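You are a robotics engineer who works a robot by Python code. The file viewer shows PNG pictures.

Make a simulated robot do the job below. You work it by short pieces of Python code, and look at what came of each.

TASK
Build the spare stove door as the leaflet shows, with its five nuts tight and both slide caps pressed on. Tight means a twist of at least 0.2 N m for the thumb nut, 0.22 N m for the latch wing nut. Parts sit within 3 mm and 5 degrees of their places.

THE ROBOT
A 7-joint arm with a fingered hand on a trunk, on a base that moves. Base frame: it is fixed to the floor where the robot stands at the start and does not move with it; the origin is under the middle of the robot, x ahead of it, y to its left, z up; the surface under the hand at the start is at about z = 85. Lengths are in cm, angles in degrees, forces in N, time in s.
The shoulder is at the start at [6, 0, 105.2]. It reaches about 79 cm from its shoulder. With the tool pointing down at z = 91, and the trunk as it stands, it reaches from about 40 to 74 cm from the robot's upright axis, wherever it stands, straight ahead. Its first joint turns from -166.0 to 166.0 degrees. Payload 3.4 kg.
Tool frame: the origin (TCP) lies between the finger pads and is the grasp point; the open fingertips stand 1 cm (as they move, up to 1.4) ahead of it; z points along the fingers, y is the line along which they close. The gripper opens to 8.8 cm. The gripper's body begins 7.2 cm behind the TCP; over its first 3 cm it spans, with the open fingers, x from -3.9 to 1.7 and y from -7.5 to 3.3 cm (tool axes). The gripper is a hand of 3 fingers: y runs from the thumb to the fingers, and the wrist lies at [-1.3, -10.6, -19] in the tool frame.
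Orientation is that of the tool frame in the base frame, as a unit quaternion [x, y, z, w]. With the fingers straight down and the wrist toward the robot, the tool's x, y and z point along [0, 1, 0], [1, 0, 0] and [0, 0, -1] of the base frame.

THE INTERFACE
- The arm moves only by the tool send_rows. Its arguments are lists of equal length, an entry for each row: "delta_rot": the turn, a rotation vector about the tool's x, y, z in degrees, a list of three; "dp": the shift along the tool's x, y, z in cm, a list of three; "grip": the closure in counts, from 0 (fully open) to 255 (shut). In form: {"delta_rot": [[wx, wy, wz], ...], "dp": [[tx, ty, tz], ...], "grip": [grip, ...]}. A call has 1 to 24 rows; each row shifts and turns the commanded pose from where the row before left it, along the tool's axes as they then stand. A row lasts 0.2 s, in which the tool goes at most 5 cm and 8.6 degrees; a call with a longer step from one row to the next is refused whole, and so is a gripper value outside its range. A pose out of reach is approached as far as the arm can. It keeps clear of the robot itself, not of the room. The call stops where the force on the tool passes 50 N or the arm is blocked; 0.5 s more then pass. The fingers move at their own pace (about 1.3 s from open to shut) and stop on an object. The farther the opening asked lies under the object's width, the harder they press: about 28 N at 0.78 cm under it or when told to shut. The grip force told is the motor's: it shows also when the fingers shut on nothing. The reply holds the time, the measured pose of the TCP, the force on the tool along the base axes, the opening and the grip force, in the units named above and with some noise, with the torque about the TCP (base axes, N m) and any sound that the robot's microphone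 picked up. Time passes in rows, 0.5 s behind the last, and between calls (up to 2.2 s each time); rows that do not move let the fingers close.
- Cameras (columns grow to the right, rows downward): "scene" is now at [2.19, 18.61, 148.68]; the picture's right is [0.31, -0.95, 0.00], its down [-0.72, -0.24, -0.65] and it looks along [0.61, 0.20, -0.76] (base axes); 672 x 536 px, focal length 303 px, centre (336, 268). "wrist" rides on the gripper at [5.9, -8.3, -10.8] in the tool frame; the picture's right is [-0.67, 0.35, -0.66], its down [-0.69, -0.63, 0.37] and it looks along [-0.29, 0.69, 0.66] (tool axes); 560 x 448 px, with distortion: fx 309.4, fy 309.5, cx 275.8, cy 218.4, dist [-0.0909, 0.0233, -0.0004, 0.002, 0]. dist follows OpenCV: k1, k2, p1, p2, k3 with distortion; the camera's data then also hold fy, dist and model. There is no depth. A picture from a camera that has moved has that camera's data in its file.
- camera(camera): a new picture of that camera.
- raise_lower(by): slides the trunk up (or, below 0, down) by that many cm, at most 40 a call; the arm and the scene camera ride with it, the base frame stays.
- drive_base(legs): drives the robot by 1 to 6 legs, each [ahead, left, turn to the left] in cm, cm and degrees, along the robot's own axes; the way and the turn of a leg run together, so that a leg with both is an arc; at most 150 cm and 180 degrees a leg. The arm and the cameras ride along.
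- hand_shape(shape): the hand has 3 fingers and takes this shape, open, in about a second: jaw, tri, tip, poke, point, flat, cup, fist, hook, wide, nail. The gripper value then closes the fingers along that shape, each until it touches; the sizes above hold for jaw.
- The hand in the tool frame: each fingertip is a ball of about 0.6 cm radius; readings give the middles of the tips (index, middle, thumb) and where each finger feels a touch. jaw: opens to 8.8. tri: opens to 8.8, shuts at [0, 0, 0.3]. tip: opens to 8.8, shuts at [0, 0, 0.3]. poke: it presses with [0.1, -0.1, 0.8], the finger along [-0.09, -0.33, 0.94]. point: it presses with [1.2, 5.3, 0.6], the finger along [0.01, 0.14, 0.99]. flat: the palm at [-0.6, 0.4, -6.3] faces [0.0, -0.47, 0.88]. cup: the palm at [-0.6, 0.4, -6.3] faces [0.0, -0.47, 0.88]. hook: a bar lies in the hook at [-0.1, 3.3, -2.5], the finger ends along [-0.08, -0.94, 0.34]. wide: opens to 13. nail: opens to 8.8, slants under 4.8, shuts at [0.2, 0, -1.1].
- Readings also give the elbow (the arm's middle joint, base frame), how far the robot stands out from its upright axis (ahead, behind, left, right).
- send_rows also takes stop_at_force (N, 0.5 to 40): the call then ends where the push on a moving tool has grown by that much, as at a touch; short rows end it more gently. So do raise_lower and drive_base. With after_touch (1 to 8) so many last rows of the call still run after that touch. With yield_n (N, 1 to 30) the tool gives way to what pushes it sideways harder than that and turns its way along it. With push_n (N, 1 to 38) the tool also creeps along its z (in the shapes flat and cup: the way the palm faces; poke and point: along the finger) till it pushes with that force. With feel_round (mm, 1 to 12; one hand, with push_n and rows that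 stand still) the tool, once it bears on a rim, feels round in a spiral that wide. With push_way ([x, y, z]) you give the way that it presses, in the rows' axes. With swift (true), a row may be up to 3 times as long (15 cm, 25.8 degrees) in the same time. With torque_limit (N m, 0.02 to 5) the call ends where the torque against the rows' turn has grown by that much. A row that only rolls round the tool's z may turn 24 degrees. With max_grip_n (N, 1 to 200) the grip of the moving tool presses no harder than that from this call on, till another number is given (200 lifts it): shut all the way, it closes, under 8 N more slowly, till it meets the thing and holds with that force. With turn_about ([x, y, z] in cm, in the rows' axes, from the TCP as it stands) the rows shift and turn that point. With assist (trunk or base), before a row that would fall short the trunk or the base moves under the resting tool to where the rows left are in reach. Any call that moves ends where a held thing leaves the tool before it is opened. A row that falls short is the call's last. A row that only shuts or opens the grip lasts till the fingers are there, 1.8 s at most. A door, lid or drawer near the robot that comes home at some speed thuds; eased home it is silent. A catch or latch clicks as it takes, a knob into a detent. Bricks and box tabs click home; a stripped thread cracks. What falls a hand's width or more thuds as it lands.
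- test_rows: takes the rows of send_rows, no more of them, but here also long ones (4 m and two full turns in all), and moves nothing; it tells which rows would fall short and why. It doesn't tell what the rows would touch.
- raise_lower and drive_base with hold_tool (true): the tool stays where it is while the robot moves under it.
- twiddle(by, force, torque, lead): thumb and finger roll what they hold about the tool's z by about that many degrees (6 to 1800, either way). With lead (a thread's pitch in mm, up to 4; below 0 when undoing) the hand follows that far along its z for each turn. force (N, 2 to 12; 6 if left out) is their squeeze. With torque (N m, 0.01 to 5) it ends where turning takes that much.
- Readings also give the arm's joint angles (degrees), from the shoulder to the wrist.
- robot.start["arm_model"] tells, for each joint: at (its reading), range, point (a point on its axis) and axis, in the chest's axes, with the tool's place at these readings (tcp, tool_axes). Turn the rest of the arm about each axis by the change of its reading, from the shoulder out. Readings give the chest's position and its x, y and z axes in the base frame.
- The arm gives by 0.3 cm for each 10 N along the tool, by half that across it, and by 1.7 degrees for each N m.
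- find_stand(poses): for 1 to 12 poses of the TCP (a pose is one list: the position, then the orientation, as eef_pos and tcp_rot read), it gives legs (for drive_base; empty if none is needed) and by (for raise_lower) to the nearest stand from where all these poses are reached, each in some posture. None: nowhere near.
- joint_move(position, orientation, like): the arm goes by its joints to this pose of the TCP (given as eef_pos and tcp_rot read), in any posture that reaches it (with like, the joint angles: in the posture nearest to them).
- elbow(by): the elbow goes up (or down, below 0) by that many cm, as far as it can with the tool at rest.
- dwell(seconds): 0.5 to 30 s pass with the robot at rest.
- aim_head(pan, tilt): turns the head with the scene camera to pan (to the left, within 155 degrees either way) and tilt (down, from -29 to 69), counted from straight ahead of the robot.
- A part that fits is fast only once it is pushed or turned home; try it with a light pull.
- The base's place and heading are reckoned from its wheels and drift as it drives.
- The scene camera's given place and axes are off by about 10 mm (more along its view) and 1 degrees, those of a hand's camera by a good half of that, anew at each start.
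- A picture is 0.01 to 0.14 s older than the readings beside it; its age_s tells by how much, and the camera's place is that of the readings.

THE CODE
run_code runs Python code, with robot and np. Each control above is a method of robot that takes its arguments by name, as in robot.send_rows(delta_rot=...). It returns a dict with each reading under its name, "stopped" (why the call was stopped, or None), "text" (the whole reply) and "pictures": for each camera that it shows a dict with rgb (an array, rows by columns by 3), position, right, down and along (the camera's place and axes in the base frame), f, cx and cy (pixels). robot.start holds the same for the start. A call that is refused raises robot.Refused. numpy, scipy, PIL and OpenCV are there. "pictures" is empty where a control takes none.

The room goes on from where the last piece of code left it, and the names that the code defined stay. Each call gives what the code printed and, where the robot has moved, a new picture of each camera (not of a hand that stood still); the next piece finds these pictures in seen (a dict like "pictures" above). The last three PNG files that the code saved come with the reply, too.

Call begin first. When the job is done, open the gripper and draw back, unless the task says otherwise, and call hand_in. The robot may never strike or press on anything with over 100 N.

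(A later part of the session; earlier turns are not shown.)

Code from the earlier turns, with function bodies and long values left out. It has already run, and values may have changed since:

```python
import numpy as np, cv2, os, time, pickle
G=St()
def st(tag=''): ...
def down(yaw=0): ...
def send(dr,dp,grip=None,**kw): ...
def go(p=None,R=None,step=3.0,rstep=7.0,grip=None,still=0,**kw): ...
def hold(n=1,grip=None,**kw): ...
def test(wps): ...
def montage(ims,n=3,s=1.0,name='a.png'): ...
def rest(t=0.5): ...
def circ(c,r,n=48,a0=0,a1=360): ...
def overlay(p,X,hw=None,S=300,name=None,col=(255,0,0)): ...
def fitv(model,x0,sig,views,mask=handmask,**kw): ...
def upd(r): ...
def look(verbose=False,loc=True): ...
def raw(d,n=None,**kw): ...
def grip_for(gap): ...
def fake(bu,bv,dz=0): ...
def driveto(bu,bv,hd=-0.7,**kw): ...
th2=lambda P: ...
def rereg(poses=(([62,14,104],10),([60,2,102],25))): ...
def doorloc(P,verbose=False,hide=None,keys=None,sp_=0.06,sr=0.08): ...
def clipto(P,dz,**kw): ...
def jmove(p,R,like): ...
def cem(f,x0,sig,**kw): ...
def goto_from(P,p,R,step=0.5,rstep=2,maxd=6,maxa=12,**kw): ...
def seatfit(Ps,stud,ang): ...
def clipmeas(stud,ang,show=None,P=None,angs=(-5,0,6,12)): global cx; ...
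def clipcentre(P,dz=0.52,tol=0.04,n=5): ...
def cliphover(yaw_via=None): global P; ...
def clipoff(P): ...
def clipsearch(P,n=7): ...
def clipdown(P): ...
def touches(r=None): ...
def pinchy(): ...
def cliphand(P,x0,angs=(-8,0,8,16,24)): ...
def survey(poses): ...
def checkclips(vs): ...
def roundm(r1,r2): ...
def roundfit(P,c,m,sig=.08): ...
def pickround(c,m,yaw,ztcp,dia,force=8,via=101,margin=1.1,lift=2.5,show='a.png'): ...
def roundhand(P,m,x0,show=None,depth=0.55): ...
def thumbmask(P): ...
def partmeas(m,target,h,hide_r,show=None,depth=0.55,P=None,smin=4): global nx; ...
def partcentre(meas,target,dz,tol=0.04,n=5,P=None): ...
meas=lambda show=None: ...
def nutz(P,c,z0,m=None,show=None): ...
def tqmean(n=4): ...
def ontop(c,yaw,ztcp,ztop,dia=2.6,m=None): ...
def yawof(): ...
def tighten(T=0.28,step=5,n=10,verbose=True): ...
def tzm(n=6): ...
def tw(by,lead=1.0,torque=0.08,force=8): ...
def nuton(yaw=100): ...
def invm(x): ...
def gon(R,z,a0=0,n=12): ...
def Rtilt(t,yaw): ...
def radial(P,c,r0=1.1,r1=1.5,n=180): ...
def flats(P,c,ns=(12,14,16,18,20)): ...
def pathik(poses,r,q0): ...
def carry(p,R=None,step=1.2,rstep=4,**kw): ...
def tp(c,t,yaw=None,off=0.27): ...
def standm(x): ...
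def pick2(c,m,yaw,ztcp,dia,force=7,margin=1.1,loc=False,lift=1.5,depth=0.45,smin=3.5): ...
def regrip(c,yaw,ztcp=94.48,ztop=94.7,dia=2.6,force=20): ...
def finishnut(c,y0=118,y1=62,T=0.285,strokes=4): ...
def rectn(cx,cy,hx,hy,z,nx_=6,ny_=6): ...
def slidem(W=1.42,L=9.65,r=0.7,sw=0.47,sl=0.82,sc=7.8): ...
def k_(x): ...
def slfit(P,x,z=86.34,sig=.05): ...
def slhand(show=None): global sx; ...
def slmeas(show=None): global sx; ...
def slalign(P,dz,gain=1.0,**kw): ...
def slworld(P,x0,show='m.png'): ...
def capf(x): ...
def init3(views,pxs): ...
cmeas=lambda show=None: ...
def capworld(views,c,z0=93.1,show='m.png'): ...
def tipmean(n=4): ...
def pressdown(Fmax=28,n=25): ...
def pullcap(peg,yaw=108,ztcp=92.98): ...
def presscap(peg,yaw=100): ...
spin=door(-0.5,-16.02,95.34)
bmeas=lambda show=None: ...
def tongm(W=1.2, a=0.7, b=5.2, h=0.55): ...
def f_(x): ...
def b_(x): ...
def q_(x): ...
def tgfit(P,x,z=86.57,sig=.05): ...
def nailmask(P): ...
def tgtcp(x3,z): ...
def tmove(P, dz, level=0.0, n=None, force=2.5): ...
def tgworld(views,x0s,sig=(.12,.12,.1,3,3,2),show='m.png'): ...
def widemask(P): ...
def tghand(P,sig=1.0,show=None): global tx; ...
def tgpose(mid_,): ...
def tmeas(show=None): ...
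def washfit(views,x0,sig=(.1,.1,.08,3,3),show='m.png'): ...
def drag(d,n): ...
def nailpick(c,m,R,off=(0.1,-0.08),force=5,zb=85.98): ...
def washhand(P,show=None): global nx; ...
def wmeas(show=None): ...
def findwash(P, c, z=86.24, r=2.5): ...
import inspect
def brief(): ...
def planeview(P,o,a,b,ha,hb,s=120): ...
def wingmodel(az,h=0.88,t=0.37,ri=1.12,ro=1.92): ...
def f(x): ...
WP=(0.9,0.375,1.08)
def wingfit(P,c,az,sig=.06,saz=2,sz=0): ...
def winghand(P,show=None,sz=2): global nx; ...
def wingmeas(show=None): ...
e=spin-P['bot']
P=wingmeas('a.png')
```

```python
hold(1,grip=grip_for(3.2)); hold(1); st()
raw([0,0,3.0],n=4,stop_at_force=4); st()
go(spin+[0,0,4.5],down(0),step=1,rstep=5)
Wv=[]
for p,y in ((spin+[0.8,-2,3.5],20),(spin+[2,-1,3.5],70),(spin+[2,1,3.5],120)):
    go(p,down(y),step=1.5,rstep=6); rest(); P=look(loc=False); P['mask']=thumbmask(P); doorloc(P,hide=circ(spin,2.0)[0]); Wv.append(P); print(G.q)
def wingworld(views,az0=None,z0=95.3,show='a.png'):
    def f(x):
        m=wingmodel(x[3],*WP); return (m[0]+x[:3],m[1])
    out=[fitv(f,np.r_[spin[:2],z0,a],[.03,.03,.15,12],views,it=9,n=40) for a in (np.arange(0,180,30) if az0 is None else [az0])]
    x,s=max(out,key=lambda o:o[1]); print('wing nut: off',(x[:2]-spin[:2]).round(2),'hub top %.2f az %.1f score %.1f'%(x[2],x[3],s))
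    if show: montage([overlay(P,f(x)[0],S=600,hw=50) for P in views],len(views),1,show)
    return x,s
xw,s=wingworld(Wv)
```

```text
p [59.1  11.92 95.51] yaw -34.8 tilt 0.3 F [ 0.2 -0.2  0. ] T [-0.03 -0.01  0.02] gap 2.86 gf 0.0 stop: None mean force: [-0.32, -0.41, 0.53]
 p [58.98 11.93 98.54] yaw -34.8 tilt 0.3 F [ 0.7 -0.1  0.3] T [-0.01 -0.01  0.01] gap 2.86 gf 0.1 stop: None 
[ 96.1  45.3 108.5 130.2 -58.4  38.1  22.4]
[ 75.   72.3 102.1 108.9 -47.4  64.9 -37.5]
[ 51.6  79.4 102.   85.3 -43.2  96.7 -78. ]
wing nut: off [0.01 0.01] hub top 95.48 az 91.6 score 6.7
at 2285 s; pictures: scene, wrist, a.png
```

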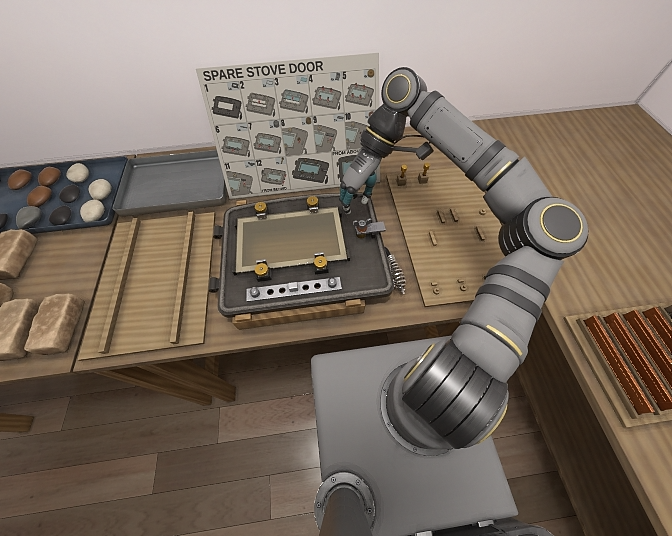

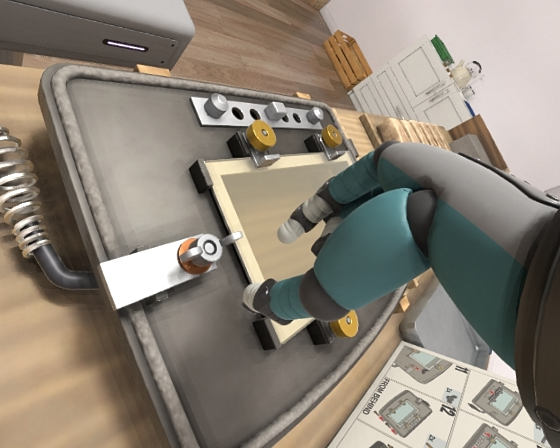

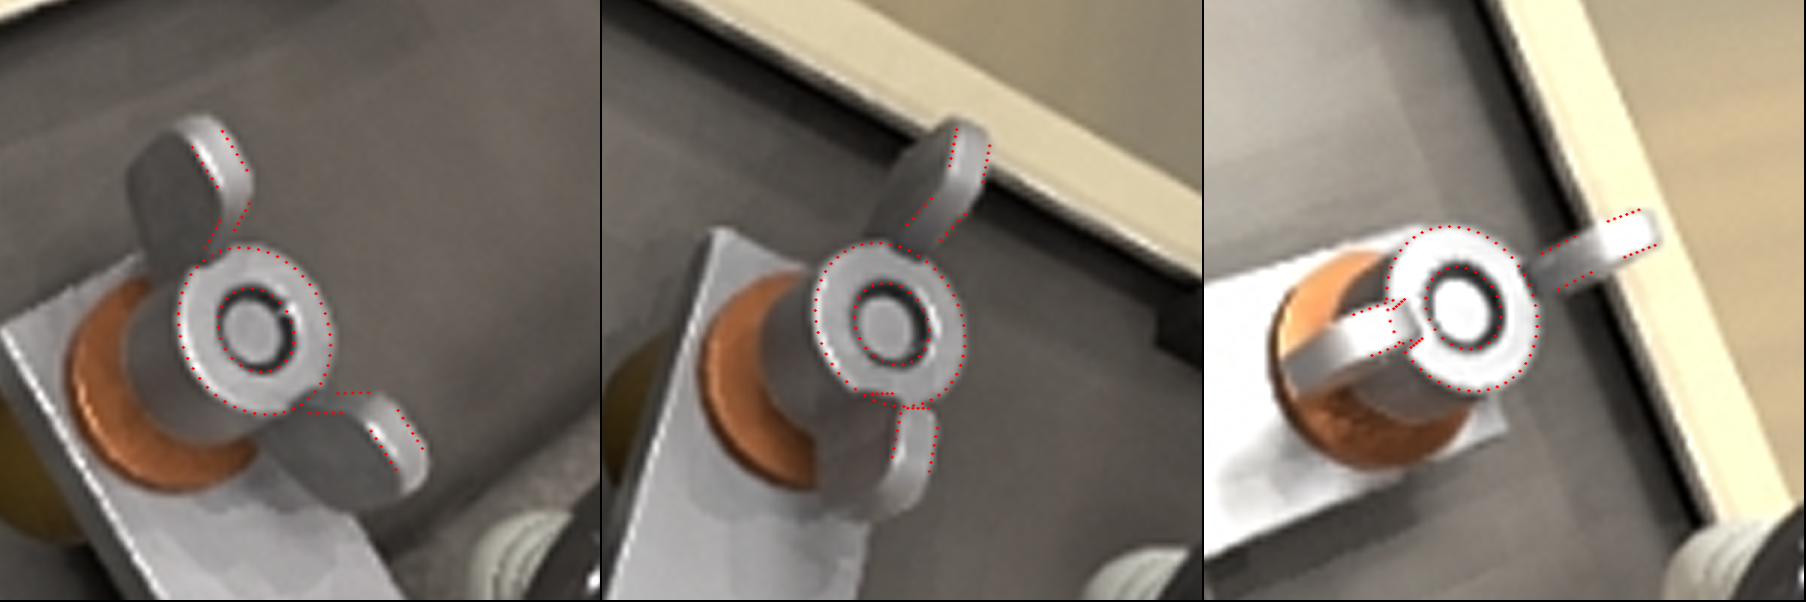

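```python
R=down(60); go(spin+[0,0,5],R,step=1.5,rstep=6)
upd(robot.hand_shape(shape='poke')); G.grip=0; hold(8); print(G.tips,G.q)
tipo=G.tips[0].copy()
RHO=1.62
def fingerat(az,z): return np.r_[spin[:2],z]+RHO*np.array([np.cos(np.radians(az)),np.sin(np.radians(az)),0])-R@tipo
faz=170.; fz=95.75
go(fingerat(faz,98.0),R,step=1); rest(); P=look(loc=False); P['mask']=thumbmask(P); doorloc(P,hide=circ(spin,2.5)[0]); print(P['dx'])
goto_from(P,fingerat(faz,fz),R,step=0.5,stop_at_force=2); st()
def circle(deg,dz=0,n=None,f=5):
    global faz,fz
    n=n or int(np.ceil(deg/15)); pts=np.array([fingerat(faz-deg*k/n,fz+dz*k/n) for k in range(n+1)])
    send([[0,0,0]]*n,(np.diff(pts,axis=0)@R).tolist(),stop_at_force=f)
    t=G.p+G.R@G.tips[0]-spin; a=np.degrees(np.arctan2(t[1],t[0]))
    if G.r['stopped']: faz=a; fz=t[2]+spin[2]
    else: faz-=deg; fz+=dz
    print('finger az %.0f (plan %.0f) r %.2f z %.2f'%(a,(faz+180)%360-180,np.hypot(*t[:2]),t[2]+spin[2]),G.f.round(1),G.r['stopped'],touches(),G.r.get('heard'))
circle(90); circle(90); circle(45)
rest(); P=look(loc=False); overlay(P,circ(spin,0.3)[0],S=700,hw=70,name='a.png')
```

```text
[[ 0.23 -0.02  0.28]
 [-0.83 -0.28 -3.99]
 [ 0.46 -0.37 -3.54]] [ 81.4  67.5 106.4 117.  -47.9  59.2 -24.9]
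[ 0.032  0.026  0.031  0.015  0.117 -0.125]
 p [57.68 12.29 96.03] yaw 59.9 tilt 0.2 F [-0.6  0.3 -0.4] T [0.04 0.   0.01] gap 0.02 gf 0.1 stop: None 
finger az 80 (plan 80) r 1.76 z 95.80 [-1.6  0.5 -0.9] None [array([-0.24, -0.09,  0.25]), None, None] None
finger az -7 (plan -10) r 1.83 z 95.58 [ 0.7 -0.3  0.8] None [array([ 0.73,  0.52, -0.54]), None, None] None
finger az -56 (plan -55) r 1.69 z 95.79 [-0.4 -0.2 -0.3] None [None, None, None] None
at 2298 s; pictures: scene, wrist, a.png
```

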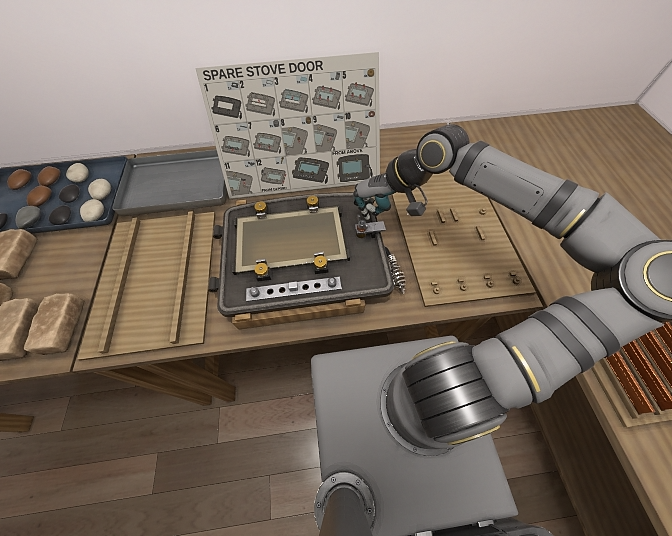

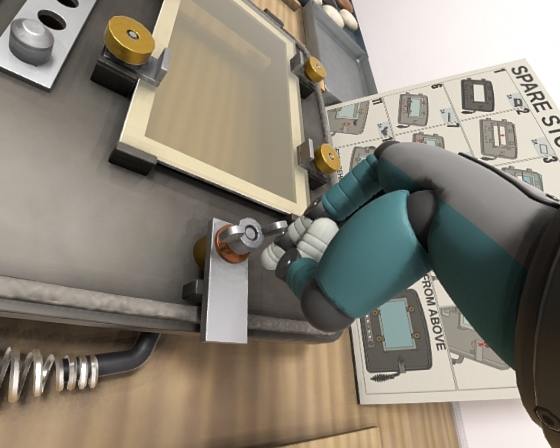

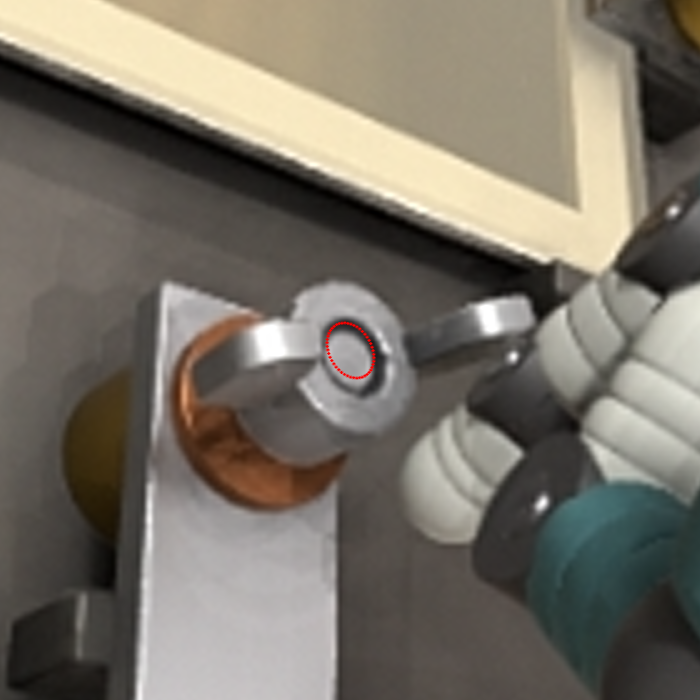

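```python
def loc():
    rest(); P=look(loc=False); P['mask']=pokemask(P); doorloc(P,hide=circ(spin,2.3)[0]); return P
def pokemask(P): return thumbmask(P)
P=loc(); print(P['dx'], P['tp']+P['tR']@G.tips[0]-spin, G.tips[0])
xw,s=wingworld([P],az0=20,z0=95.45,show=None)
RHO=1.35; faz=-56; fz=95.88
goto_from(P,fingerat(faz,fz),R,step=0.3,stop_at_force=3)
for k in range(4): circle(90,dz=-0.02)
P=loc(); print(P['dx'], P['tp']+P['tR']@G.tips[0]-spin, G.tips[0]); xw,s=wingworld([P],az0=faz-35,z0=95.4)
```

```text
[-0.014  0.055  0.092  0.048 -0.015 -0.085] [ 0.908 -1.293  0.549] [ 0.22 -0.03  0.22]
wing nut: off [-0.01 -0.04] hub top 95.46 az 21.5 score 6.3
finger az -128 (plan -146) r 1.14 z 95.84 [ 4.6 -1.8  0.2] None [array([0.58, 0.33, 0.02]), None, None] None
finger az -172 (plan -172) r 1.10 z 95.96 [-3.  -0.8  3. ] stopped in row 4: the force on the tool changed by as much as was asked; the commanded pose now lies on the row's line, as far along as the tool got [array([-0.14,  0.15,  0.88]), None, None] None
finger az 146 (plan 146) r 0.99 z 96.01 [-1.7 -2.6  3.2] stopped in row 5: the force on the tool changed by as much as was asked; the commanded pose now lies on the row's line, as far along as the tool got [array([0.14, 0.71, 0.45]), None, None] None
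finger az 68 (plan 68) r 0.34 z 96.11 [-1.1 -7.   2.3] stopped in row 6: the force on the tool changed by as much as was asked; the commanded pose now lies on the row's line, as far along as the tool got [array([0.08, 0.29, 0.23]), None, None] None
[ 0.008  0.002  0.043  0.002  0.113 -0.068] [0.126 0.448 0.908] [ 0.28 -0.33  0.12]
wing nut: off [-0.05 -0.02] hub top 95.46 az 50.2 score 5.5
at 2306 s; pictures: scene, wrist, a.png
```

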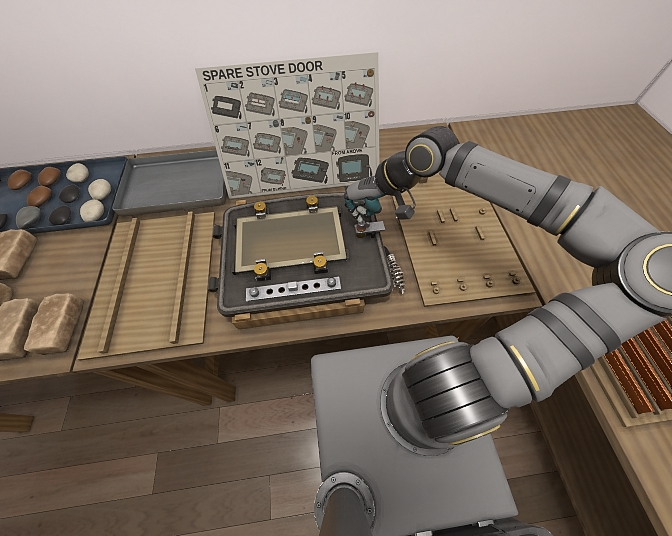

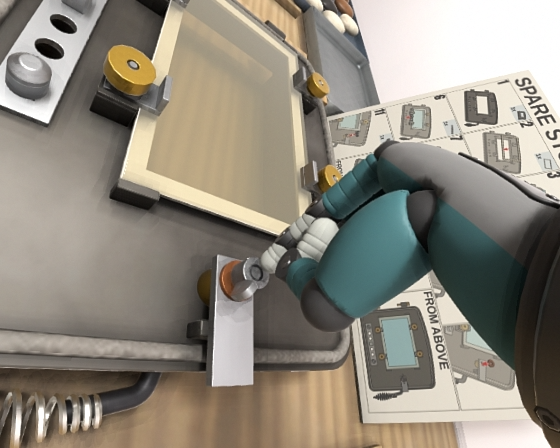

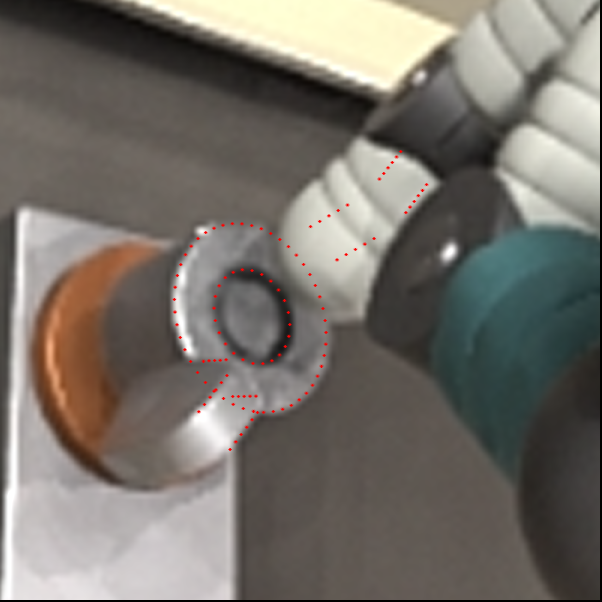

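```python
raw([0,0,4],n=4); st()
upd(robot.hand_shape(shape='tip')); G.grip=0; hold(6,grip=grip_for(3.0))
print(G.q)
for bu,bv,dz in [(13,8,0),(10,8,0),(7,8,0),(10,8,-6),(10,8,-12),(7,10,-10),(13,8,-12)]:
    r=fake(bu,bv,dz); o=pathik([(spin,down(y)) for y in (60,90,120,150,120,90,60,30,15,0,-15,-30,-60,-90)],r,[50,40,40,90,0,40,-70])
    print(bu,bv,dz); 
    for y,k in zip((150,120,90,60,30,15,0,-15,-30,-60,-90),o[3:]): print('   ',y,k[0],k[1])
```

```text
p [ 59.55  13.17 100.35] yaw 59.6 tilt 0.3 F [-0.  -0.9 -0.3] T [ 0.02 -0.01  0.03] gap 0.02 gf 0.0 stop: None 
[ 79.8  64.9 105.4 116.7 -47.2  56.8 -23.4]
13 8 0
    150 [  33.   56.   60.   70.  -18.  101. -127.] 0.0
    120 [  44.   49.   61.   82.   -7.   83. -108.] 0.02
    90 [ 55.  39.  62.  98.   4.  61. -92.] 0.0
    60 [ 65.  26.  65. 113.  16.  40. -77.] 0.0
    30 [ 68.   9.  68. 124.  29.  23. -58.] 0.01
    15 [ 64.   2.  66. 128.  25.  17. -36.] 0.02
    0 [ 81.  -5.  86. 129.   5.  14.   1.] 0.02
    -15 [ 84. -19.  89. 128.  13.  18.  15.] 0.0
    -30 [ 85. -33.  90. 125.  19.  26.  28.] 0.0
    -60 [ 92. -53.  92. 114.  25.  49.  55.] 0.0
    -90 [102. -64.  93.  99.  28.  73.  78.] 0.0
10 8 0
    150 [  25.   61.   57.   56.  -20.  107. -129.] 0.02
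    120 [  37.   54.   58.   71.   -9.   87. -108.] 0.0
    90 [ 49.  44.  59.  89.   1.  64. -90.] 0.0
    60 [ 56.  31.  59. 105.  10.  42. -72.] 0.0
    30 [ 53.  16.  55. 117.  18.  23. -48.] 0.0
    15 [ 40.   9.  43. 121.   9.  17. -23.] 0.01
    0 [ 19.   6.  26. 122. -21.  16.  23.] 0.02
    -15 [  7.   7.  18. 121. -45.  24.  62.] 0.01
    -30 [  2.   9.  17. 118. -52.  36.  83.] 0.01
    -60 [ -5.  18.  17. 106. -50.  60. 108.] 0.0
    -90 [ -9.  29.  14.  90. -42.  81. 126.] 0.01
7 8 0
    150 [  13.   68.   50.   34.  -19.  115. -133.] 0.4
    120 [  29.   59.   52.   57.   -8.   93. -109.] 0.01
    90 [ 41.  48.  53.  78.   1.  68. -90.] 0.0
    60 [ 47.  34.  52.  97.  10.  44. -72.] 0.0
    30 [ 41.  20.  44. 110.  14.  25. -45.] 0.0
    15 [ 27.  14.  30. 113.   6.  18. -20.] 0.01
    0 [  4.  12.  10. 115. -16.  17.  18.] 0.01
    -15 [-12.  12.  -3. 114. -36.  24.  53.] 0.02
    -30 [-20.  15.  -7. 110. -43.  34.  75.] 0.02
    -60 [-26.  24.  -9.  98. -40.  57.  99.] 0.0
    -90 [-27.  35. -11.  80. -30.  78. 116.] 0.0
10 8 -6
    150 [  21.   57.   56.   48.  -16.  115. -128.] 0.31
    120 [  35.   49.   57.   65.   -4.   95. -106.] 0.01
    90 [ 47.  37.  57.  83.   7.  72. -89.] 0.0
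    60 [ 56.  23.  58. 100.  18.  51. -73.] 0.02
    30 [ 57.   7.  56. 112.  24.  35. -49.] 0.01
    15 [ 53.   2.  55. 115.  15.  28. -26.] 0.01
    0 [ 52.  -0.  57. 117.  -6.  27.  10.] 0.01
    -15 [ 51.   1.  62. 116. -30.  33.  46.] 0.01
    -30 [ 45.   7.  63. 113. -47.  46.  74.] 0.02
    -60 [ 28.  21.  56. 101. -57.  75. 106.] 0.0
    -90 [ 15.  33.  49.  85. -55.  97. 128.] 0.0
10 8 -12
    150 [  10.   56.   41.   26.   -6.  115. -130.] 7.56
    120 [  26.   43.   43.   54.    7.  105. -108.] 0.01
    90 [ 37.  29.  42.  75.  18.  83. -91.] 0.0
    60 [ 42.  14.  40.  92.  27.  63. -74.] 0.01
    30 [ 41.   1.  39. 104.  27.  46. -47.] 0.01
    15 [ 41.  -3.  40. 108.  18.  40. -25.] 0.0
    0 [ 42.  -5.  46. 109.   2.  38.   3.] 0.0
    -15 [ 46.  -5.  54. 108. -15.  41.  32.] 0.0
    -30 [ 47.   0.  62. 105. -33.  51.  60.] 0.01
    -60 [ 32.  18.  61.  93. -53.  81.  98.] 0.01
    -90 [ 16.  31.  53.  76. -55. 105. 122.] 0.0
7 10 -10
    150 [   8.   63.   39.   15.  -10.  115. -136.] 8.37
    120 [  21.   54.   43.   38.    1.  111. -108.] 0.01
    90 [ 35.  39.  44.  65.  12.  84. -90.] 0.01
    60 [ 42.  23.  42.  85.  20.  62. -73.] 0.0
    30 [ 40.  10.  38.  99.  21.  43. -46.] 0.01
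    15 [ 35.   6.  35. 103.  11.  37. -24.] 0.01
    0 [ 30.   4.  33. 105.  -6.  35.   6.] 0.02
    -15 [ 24.   5.  32. 104. -24.  39.  36.] 0.01
    -30 [ 19.   7.  32. 102. -37.  49.  60.] 0.0
    -60 [  9.  18.  30.  90. -47.  73.  92.] 0.0
    -90 [  1.  31.  26.  71. -47.  96. 114.] 0.0
13 8 -12
    150 [  24.   47.   54.   53.   -7.  115. -126.] 1.88
    120 [  37.   37.   53.   68.    6.  100. -107.] 0.0
    90 [ 48.  24.  53.  85.  19.  80. -92.] 0.01
    60 [ 57.   7.  52. 100.  32.  63. -78.] 0.0
    30 [ 59. -10.  51. 111.  39.  50. -56.] 0.0
    15 [ 62. -17.  54. 114.  38.  45. -40.] 0.01
    0 [ 67. -25.  60. 116.  35.  43. -22.] 0.01
    -15 [ 74. -34.  65. 115.  34.  46.  -5.] 0.0
    -30 [ 80. -44.  69. 112.  34.  52.  11.] 0.0
    -60 [ 93. -59.  72. 101.  32.  70.  40.] 0.01
    -90 [106. -66.  75.  86.  31.  92.  66.] 0.0
at 2311 s; pictures: scene, wrist
```

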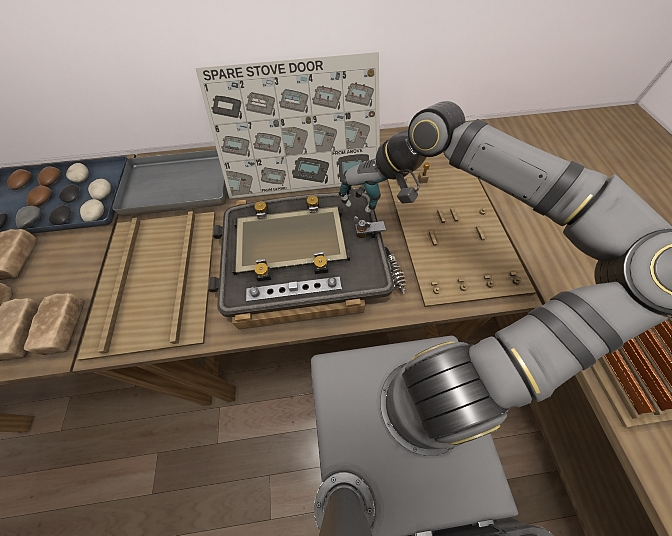

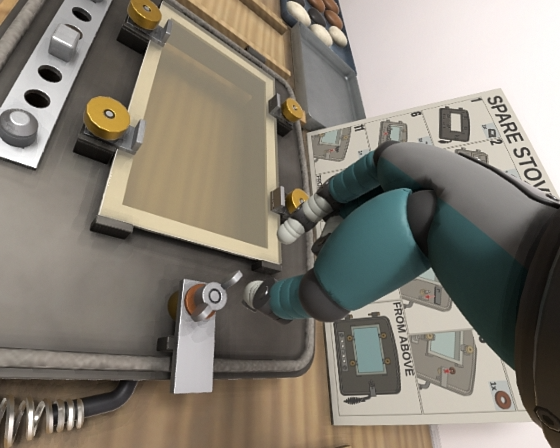

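```python
go([58,8,112],down(30),step=3)
driveto(11,8,stop_at_force=10)
upd(robot.raise_lower(by=-7)); st()
rereg(); print(G.q)
print(test([(spin+[0,0,3],down(y)) for y in (60,125)]+[(spin,down(y)) for y in (125,60,0,-40,-80)]))
go(spin+[0,0,2.6],down(110),step=2,rstep=7); P=loc(); xw,s=wingworld([P],az0=50,z0=95.42); print(G.q,P['tp']-spin,P['dx'])
```

```text
base [10.838  8.219 -0.97 ] None 
 p [ 52.49   8.01 104.98] yaw 29.8 tilt 0.3 F [ 0.1 -0.2  0.2] T [-0.03  0.03 -0.02] gap 3.09 gf 0.1 stop: None 
register [ 0.004  0.044 -0.096 -0.008] n [266, 266] median px 0.29
[ 86.8  49.2 104.8  98.5 -42.9  58.7  -7.5]
every row is in reach
fingertips at the last pose, as now bent (base frame): [[51.3, 31.3, 95.2], [49.4, 32.9, 99.5], [49.0, 34.9, 95.3]]
wing nut: off [-0.06  0.02] hub top 95.41 az 49.0 score 6.6
[ 46.5  71.3 102.1  69.7 -38.3 100.1 -74.1] [-0.191 -0.021  2.824] [ 0.07  -0.059  0.027  0.042 -0.003 -0.029]
at 2323 s; pictures: scene, wrist, a.png
```

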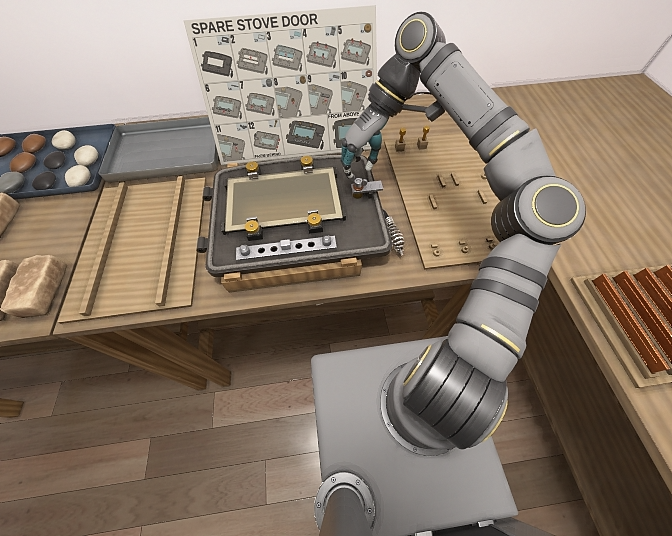

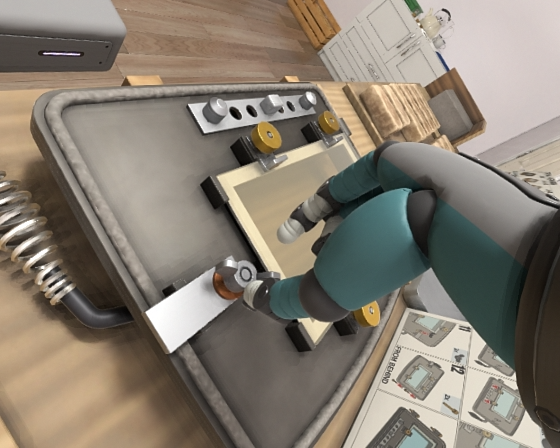

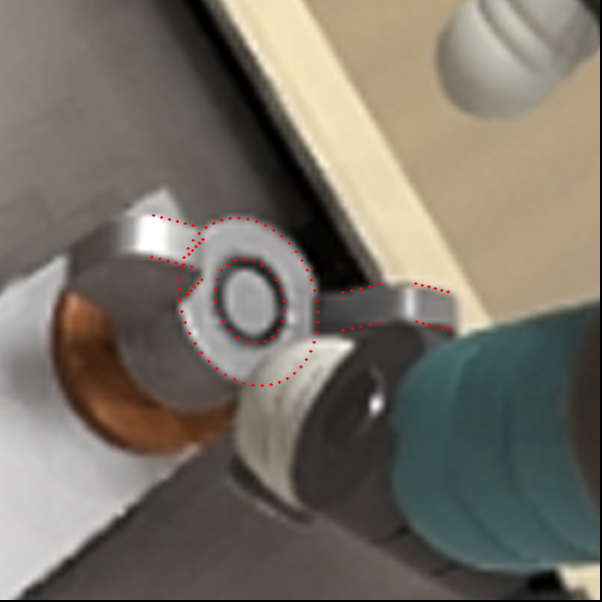

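```python
def seat(P,yaw,ztop,n=3):
    R=down(yaw); tgt=np.r_[spin[:2],ztop+0.12]
    goto_from(P,tgt,R,step=0.5,stop_at_force=3); assert not G.r['stopped'],G.r['stopped']
    for k in range(n):
        P=loc(); e=tgt-P['tp']; assert np.abs(e).max()<0.6,e
        if np.abs(e).max()<0.09: break
        raw(e*0.7,n=1)
    return P
P=seat(P,110,95.42); print(P['tp']-spin)
hold(1,grip=grip_for(1.85),max_grip_n=10); hold(1); st(); print(G.tips)
for k in range(6):
    send([[0,0,6]]*5,[[0,0,0.002]]*5,stop_at_force=8,torque_limit=0.13); print(round(yawof()),G.f.round(1),G.tq.round(2),G.gap,touches(),G.r['stopped'],G.q.round(0))
    if G.r['stopped']: break
P=loc(); print(P['tp']-spin); xw,s=wingworld([P],az0=yawof()-40,z0=95.38)
```

```text
[0.048 0.018 0.124]
 p [58.96 12.17 95.32] yaw 110.1 tilt 0.1 F [ 0.1 -0.  -1. ] T [0.   0.   0.03] gap 2.02 gf 0.1 stop: None mean force: [-0.04, 0.54, -0.58]
[[-0.09  1.5   0.33]
 [-0.65 -0.32 -4.01]
 [-0.01 -1.58  0.16]]
80 [ 0.   0.9 -0.3] [-0.03  0.   -0.01] 2.0 [array([-0.4 ,  1.23,  0.3 ]), None, None] None [ 62.  70. 101.  91. -41.  75. -49.]
50 [-0.8  1.3 -0.1] [-0.01 -0.01  0.05] 1.95 [array([-0.45,  1.28,  0.31]), None, None] None [ 74.  58. 101. 106. -45.  55. -19.]
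20 [0.1 0.2 0.2] [-0.01  0.02  0.03] 1.77 [array([-0.44,  1.26,  0.29]), None, array([ 0.38, -1.41,  0.33])] None [ 83.  37. 101. 116. -48.  40.  17.]
-10 [-0.1 -1.7  0.8] [ 0.03 -0.01  0.07] 2.3 [array([-0.5 ,  1.3 ,  0.26]), None, array([ 0.4 , -1.4 ,  0.13])] None [ 90.  13. 106. 118. -45.  38.  50.]
-40 [-1.6 -0.8  0.7] [-0.02 -0.    0.03] 1.51 [None, None, array([ 0.32, -1.24,  0.26])] None [ 92. -10. 104. 111. -27.  46.  69.]
-70 [-1.3 -1.8  0.7] [-0.01  0.01  0.04] 1.85 [array([-0.45,  1.2 ,  0.21]), None, array([ 0.19, -1.3 ,  0.23])] None [103. -30. 109.  98.  -9.  64.  83.]
[0.18  0.158 0.083]
wing nut: off [-0.01  0.02] hub top 95.36 az -94.3 score 3.6
at 2336 s; pictures: scene, wrist, a.png
```

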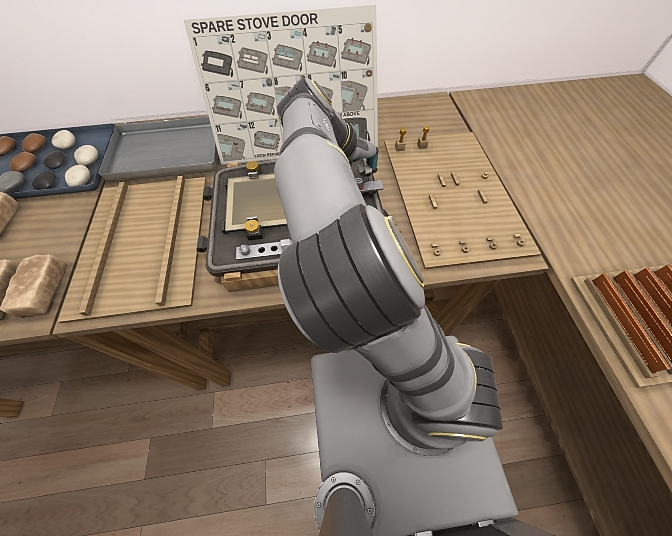

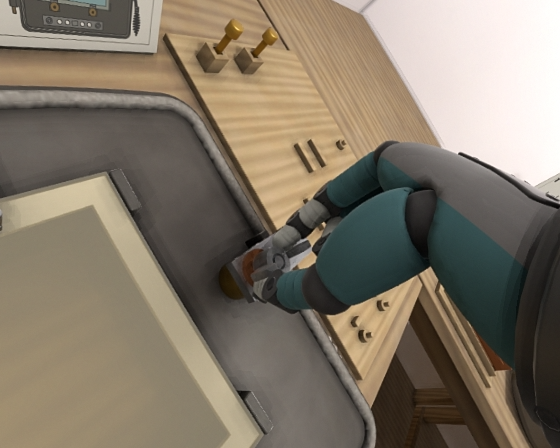

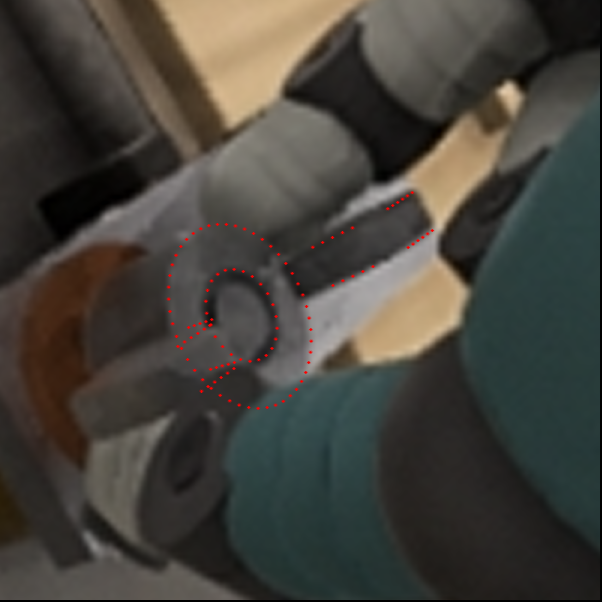

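```python
ztop=95.36; WL=[]
def leave():
    send([[0,0,-6]]*2,[[0,0,0]]*2,grip=grip_for(2.7)); hold(1)
    raw([0,0,2.5],n=3,stop_at_force=4); assert not G.r['stopped'],G.r['stopped']
def stroke(azguess,yend=-84,TL=0.13,show=None):
    global ztop
    y0=(azguess+52+45)%180-45
    if yawof()<0 and y0>60: go(spin+[0,0,2.6],down(30),rstep=8.4)
    go(spin+[0,0,2.6],down(y0),rstep=8.4); P=loc(); xw,s=wingworld([P],az0=azguess,z0=ztop-0.03,show=show); assert s>4
    WL.append(xw); ztop=xw[2]; d=(y0-xw[3])%180; assert 40<d<140,d
    P=seat(P,y0,ztop); hold(1,grip=grip_for(1.85),max_grip_n=10); log=[]
    while yawof()>yend+3:
        a=min(48,yawof()-yend); n=int(np.ceil(a/7))
        send([[0,0,a/n]]*n,[[0,0,0.002]]*n,stop_at_force=8,torque_limit=TL); log.append((round(yawof()),round(float(G.tq[2]),2),round(float(np.linalg.norm(G.f)),1)))
        if G.r['stopped']: print(log,G.r['stopped']); return False
    print(log); return True
az=-95
for k in range(3):
    leave()
    if not stroke(az,show='a.png'): break
    az=yawof()-26
```

```text
wing nut: off [0.03 0.02] hub top 95.24 az -93.7 score 5.1
[(-84, 0.06, 1.4)]
wing nut: off [-0.02  0.07] hub top 95.25 az -109.9 score 6.5
[(74, 0.05, 1.2), (26, 0.03, 1.5), (-22, 0.0, 0.5), (-70, 0.04, 1.7), (-84, 0.02, 1.1)]
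wing nut: off [-0.02  0.02] hub top 95.22 az -109.0 score 6.3
[(74, 0.05, 0.9), (26, 0.04, 1.0), (-22, 0.04, 0.6), (-71, 0.0, 1.9), (-84, 0.01, 1.5)]
at 2392 s; pictures: scene, wrist, a.png
```

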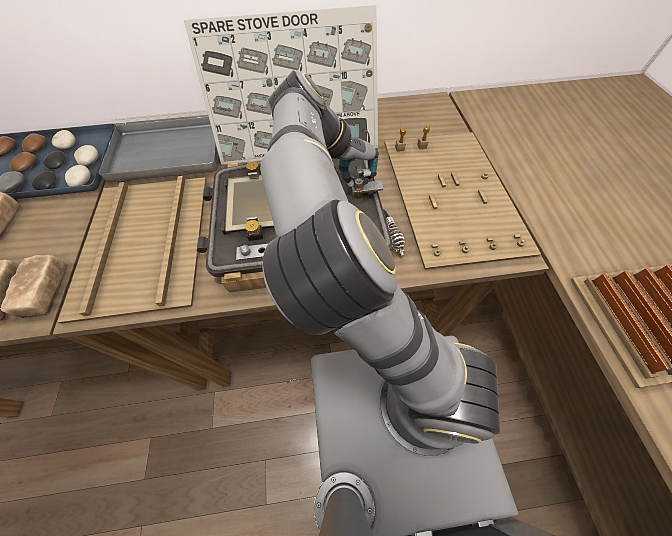

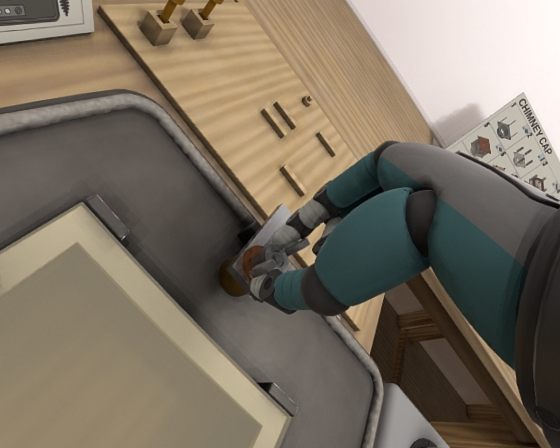

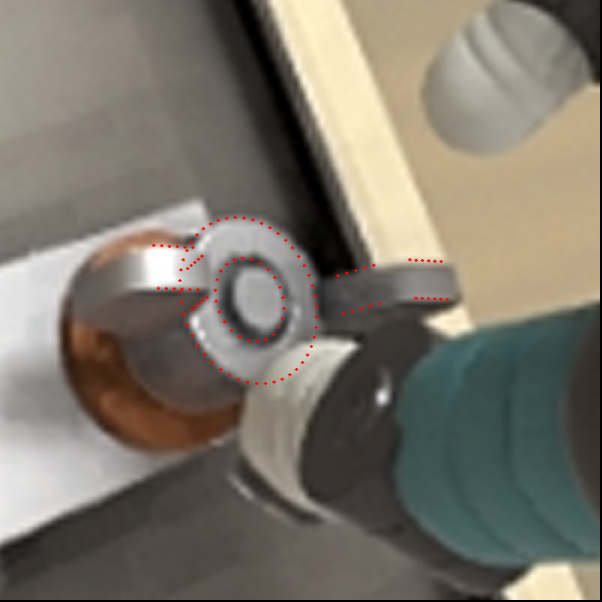

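```python
for k in range(6):
    leave()
    if not stroke(az,show='a.png'): break
    az=yawof()-26
st(); print(touches(),G.tips)
```

```text
wing nut: off [-0.    0.02] hub top 95.20 az -108.5 score 6.2
[(75, 0.0, 1.0), (27, 0.05, 1.1), (-21, 0.0, 3.1), (-70, 0.02, 3.2), (-84, 0.06, 1.4)]
wing nut: off [-0.    0.09] hub top 95.06 az -111.9 score 6.1
[(74, 0.08, 1.4), (26, 0.03, 1.7), (-23, 0.01, 1.2), (-70, 0.04, 1.9), (-84, 0.01, 1.7)]
wing nut: off [0.01 0.03] hub top 95.10 az -108.3 score 5.8
[(73, 0.04, 1.5), (25, 0.05, 2.0), (-23, 0.06, 1.4), (-70, 0.02, 2.0), (-84, 0.03, 2.2)]
wing nut: off [-0.    0.03] hub top 94.99 az -112.2 score 6.0
[(74, 0.06, 1.2), (26, 0.05, 1.0), (-22, 0.15, 1.9), (-69, 0.27, 1.0)] stopped in row 7: the torque grew by the amount asked; the commanded pose is now the measured one
 p [59.03 12.15 94.99] yaw -69.3 tilt 0.2 F [-0.6 -0.6  0.6] T [0.02 0.   0.27] gap 1.84 gf 0.0 stop: stopped in row 7: the torque grew by the amount asked; the commanded pose is now the measured one touch: [[-0.29, 1.39, 0.23], -, [0.24, -1.47, 0.27]] | stopped in row 7: the torque grew by the amount asked; the commanded pose is now the measured one
[array([-0.29,  1.39,  0.23]), None, array([ 0.24, -1.47,  0.27])] [[ 0.04  1.51  0.22]
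 [-0.73 -0.29 -3.9 ]
 [-0.11 -1.67  0.3 ]]
at 2481 s; pictures: scene, wrist, a.png
```

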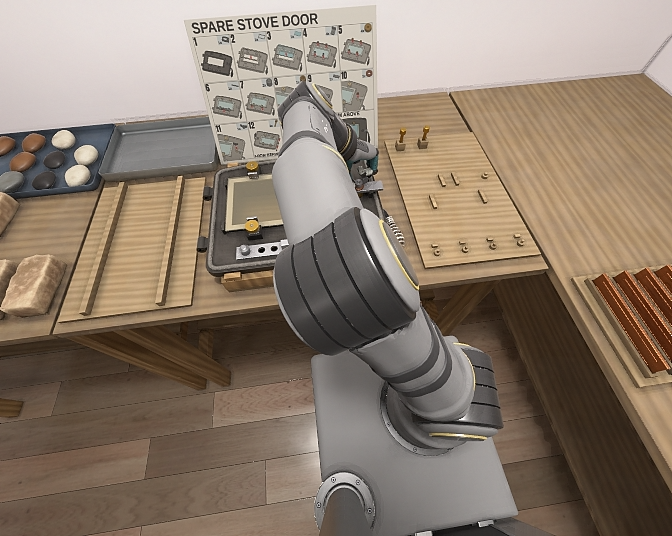

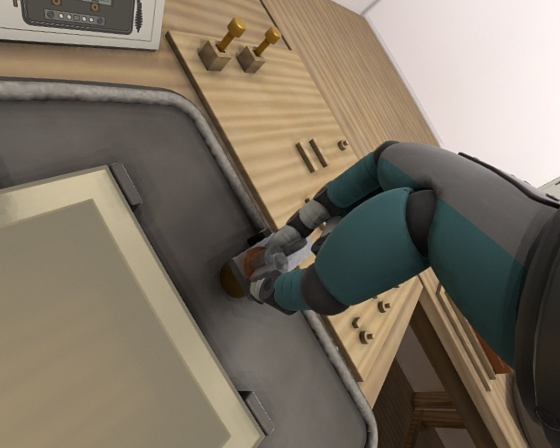

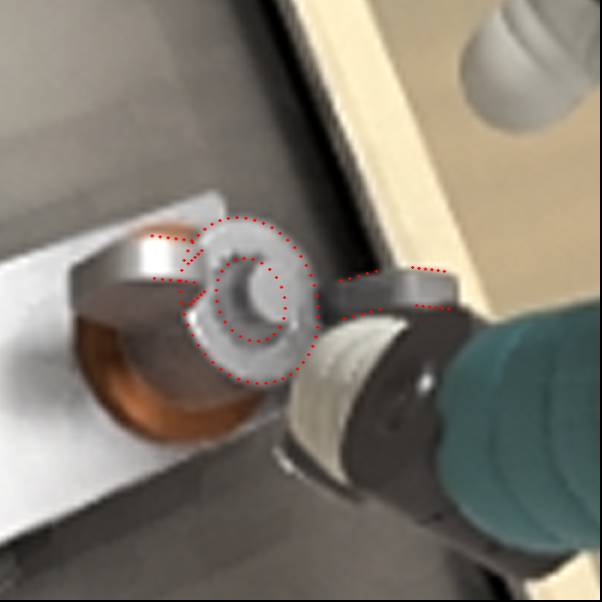

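```python
t=tzm(6); print(round(yawof(),1),round(t,3),G.fm.round(1))
for k in range(12):
    if t>0.305 or yawof()<-100: break
    send([[0,0,1.5]]*2,[[0,0,0]]*2); t=tzm(6); print(round(yawof(),1),round(t,3),G.fm.round(1),G.r.get('heard'),touches()[0],touches()[2])
    if np.linalg.norm(G.fm)>5: break
P=loc(); xw,s=wingworld([P],az0=yawof()-22,z0=94.92)
```

```text
-69.6 0.127 [1.7 0.  0.3]
-72.2 0.123 [ 1.8 -0.1  0.8] None [-0.33  1.35  0.3 ] [ 0.13 -1.42  0.09]
-75.5 0.18 [ 1.7 -1.7  1. ] None [-0.21  1.28  0.45] [ 0.03 -1.44  0.01]
-78.4 0.253 [ 1.7 -1.1  1.3] None [-0.18  1.23  0.3 ] [-0.12 -1.51 -0.04]
-81.2 0.277 [ 2.4 -0.7  1.9] None [-0.21  1.32  0.32] [-0.24 -1.65 -0.16]
-84.2 0.31 [ 2.6 -1.4  1.2] None [-0.2   1.4   0.29] [-0.15 -1.59 -0.2 ]
wing nut: off [ 0.03 -0.09] hub top 95.38 az -98.9 score 3.6
at 2504 s; pictures: scene, wrist, a.png
```

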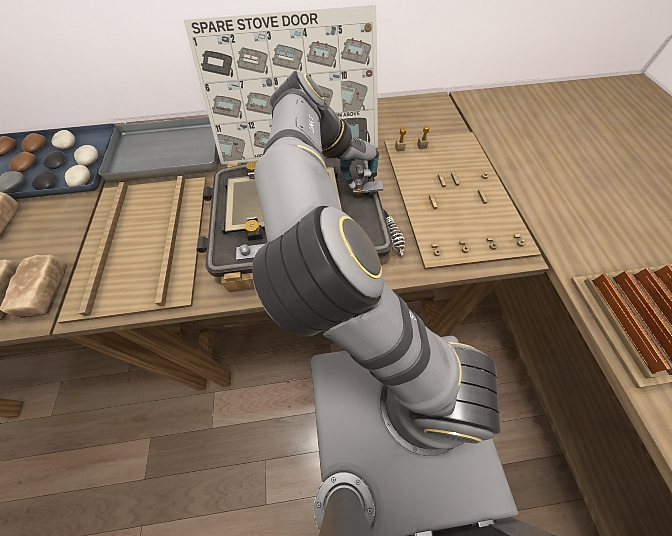

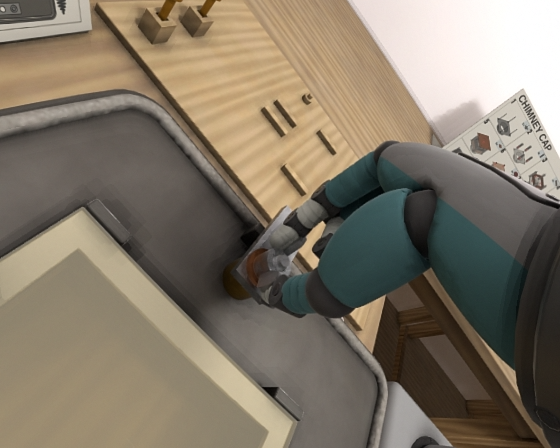

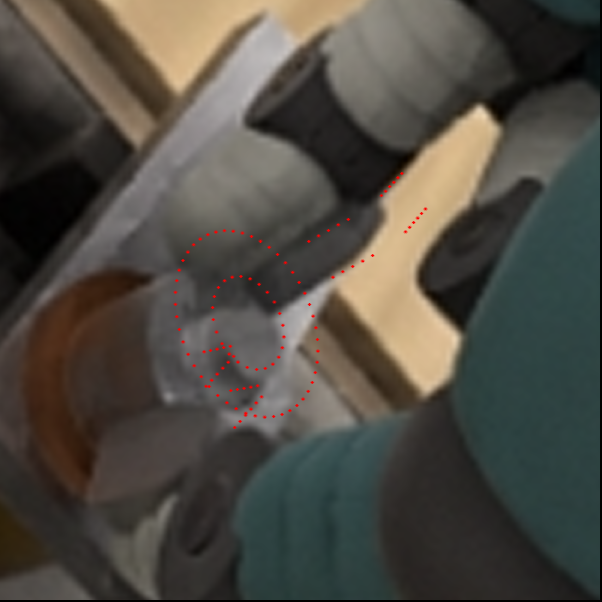

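```python
send([[0,0,-5]]*4,[[0,0,0]]*4); st(); leave(); go(spin+[0,0,4],down(-20),rstep=8)
Wv=[]
for p,y in ((spin+[0.8,-2,3.5],20),(spin+[2,-1,3.5],70),(spin+[2,1,3.5],115)):
    go(p,down(y),step=1.5,rstep=7); Wv.append(loc())
xw,s=wingworld(Wv,z0=94.92); print([P['dx'].round(2) for P in Wv]); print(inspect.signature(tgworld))
P=Wv[1]; X=doorloc(P,hide=circ(spin,2.3)[0]); overlay(P,X,S=900,hw=230,name='b.png')
```

```text
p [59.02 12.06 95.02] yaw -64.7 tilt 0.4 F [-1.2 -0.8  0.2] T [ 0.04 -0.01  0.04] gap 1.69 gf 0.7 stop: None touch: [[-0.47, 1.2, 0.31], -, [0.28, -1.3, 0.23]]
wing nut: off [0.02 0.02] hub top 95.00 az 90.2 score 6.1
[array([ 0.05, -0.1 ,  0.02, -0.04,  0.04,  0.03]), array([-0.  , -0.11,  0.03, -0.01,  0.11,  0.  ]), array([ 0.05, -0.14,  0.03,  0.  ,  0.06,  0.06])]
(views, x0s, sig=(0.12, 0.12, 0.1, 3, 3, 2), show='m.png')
at 2518 s; pictures: scene, wrist, a.png, b.png
```

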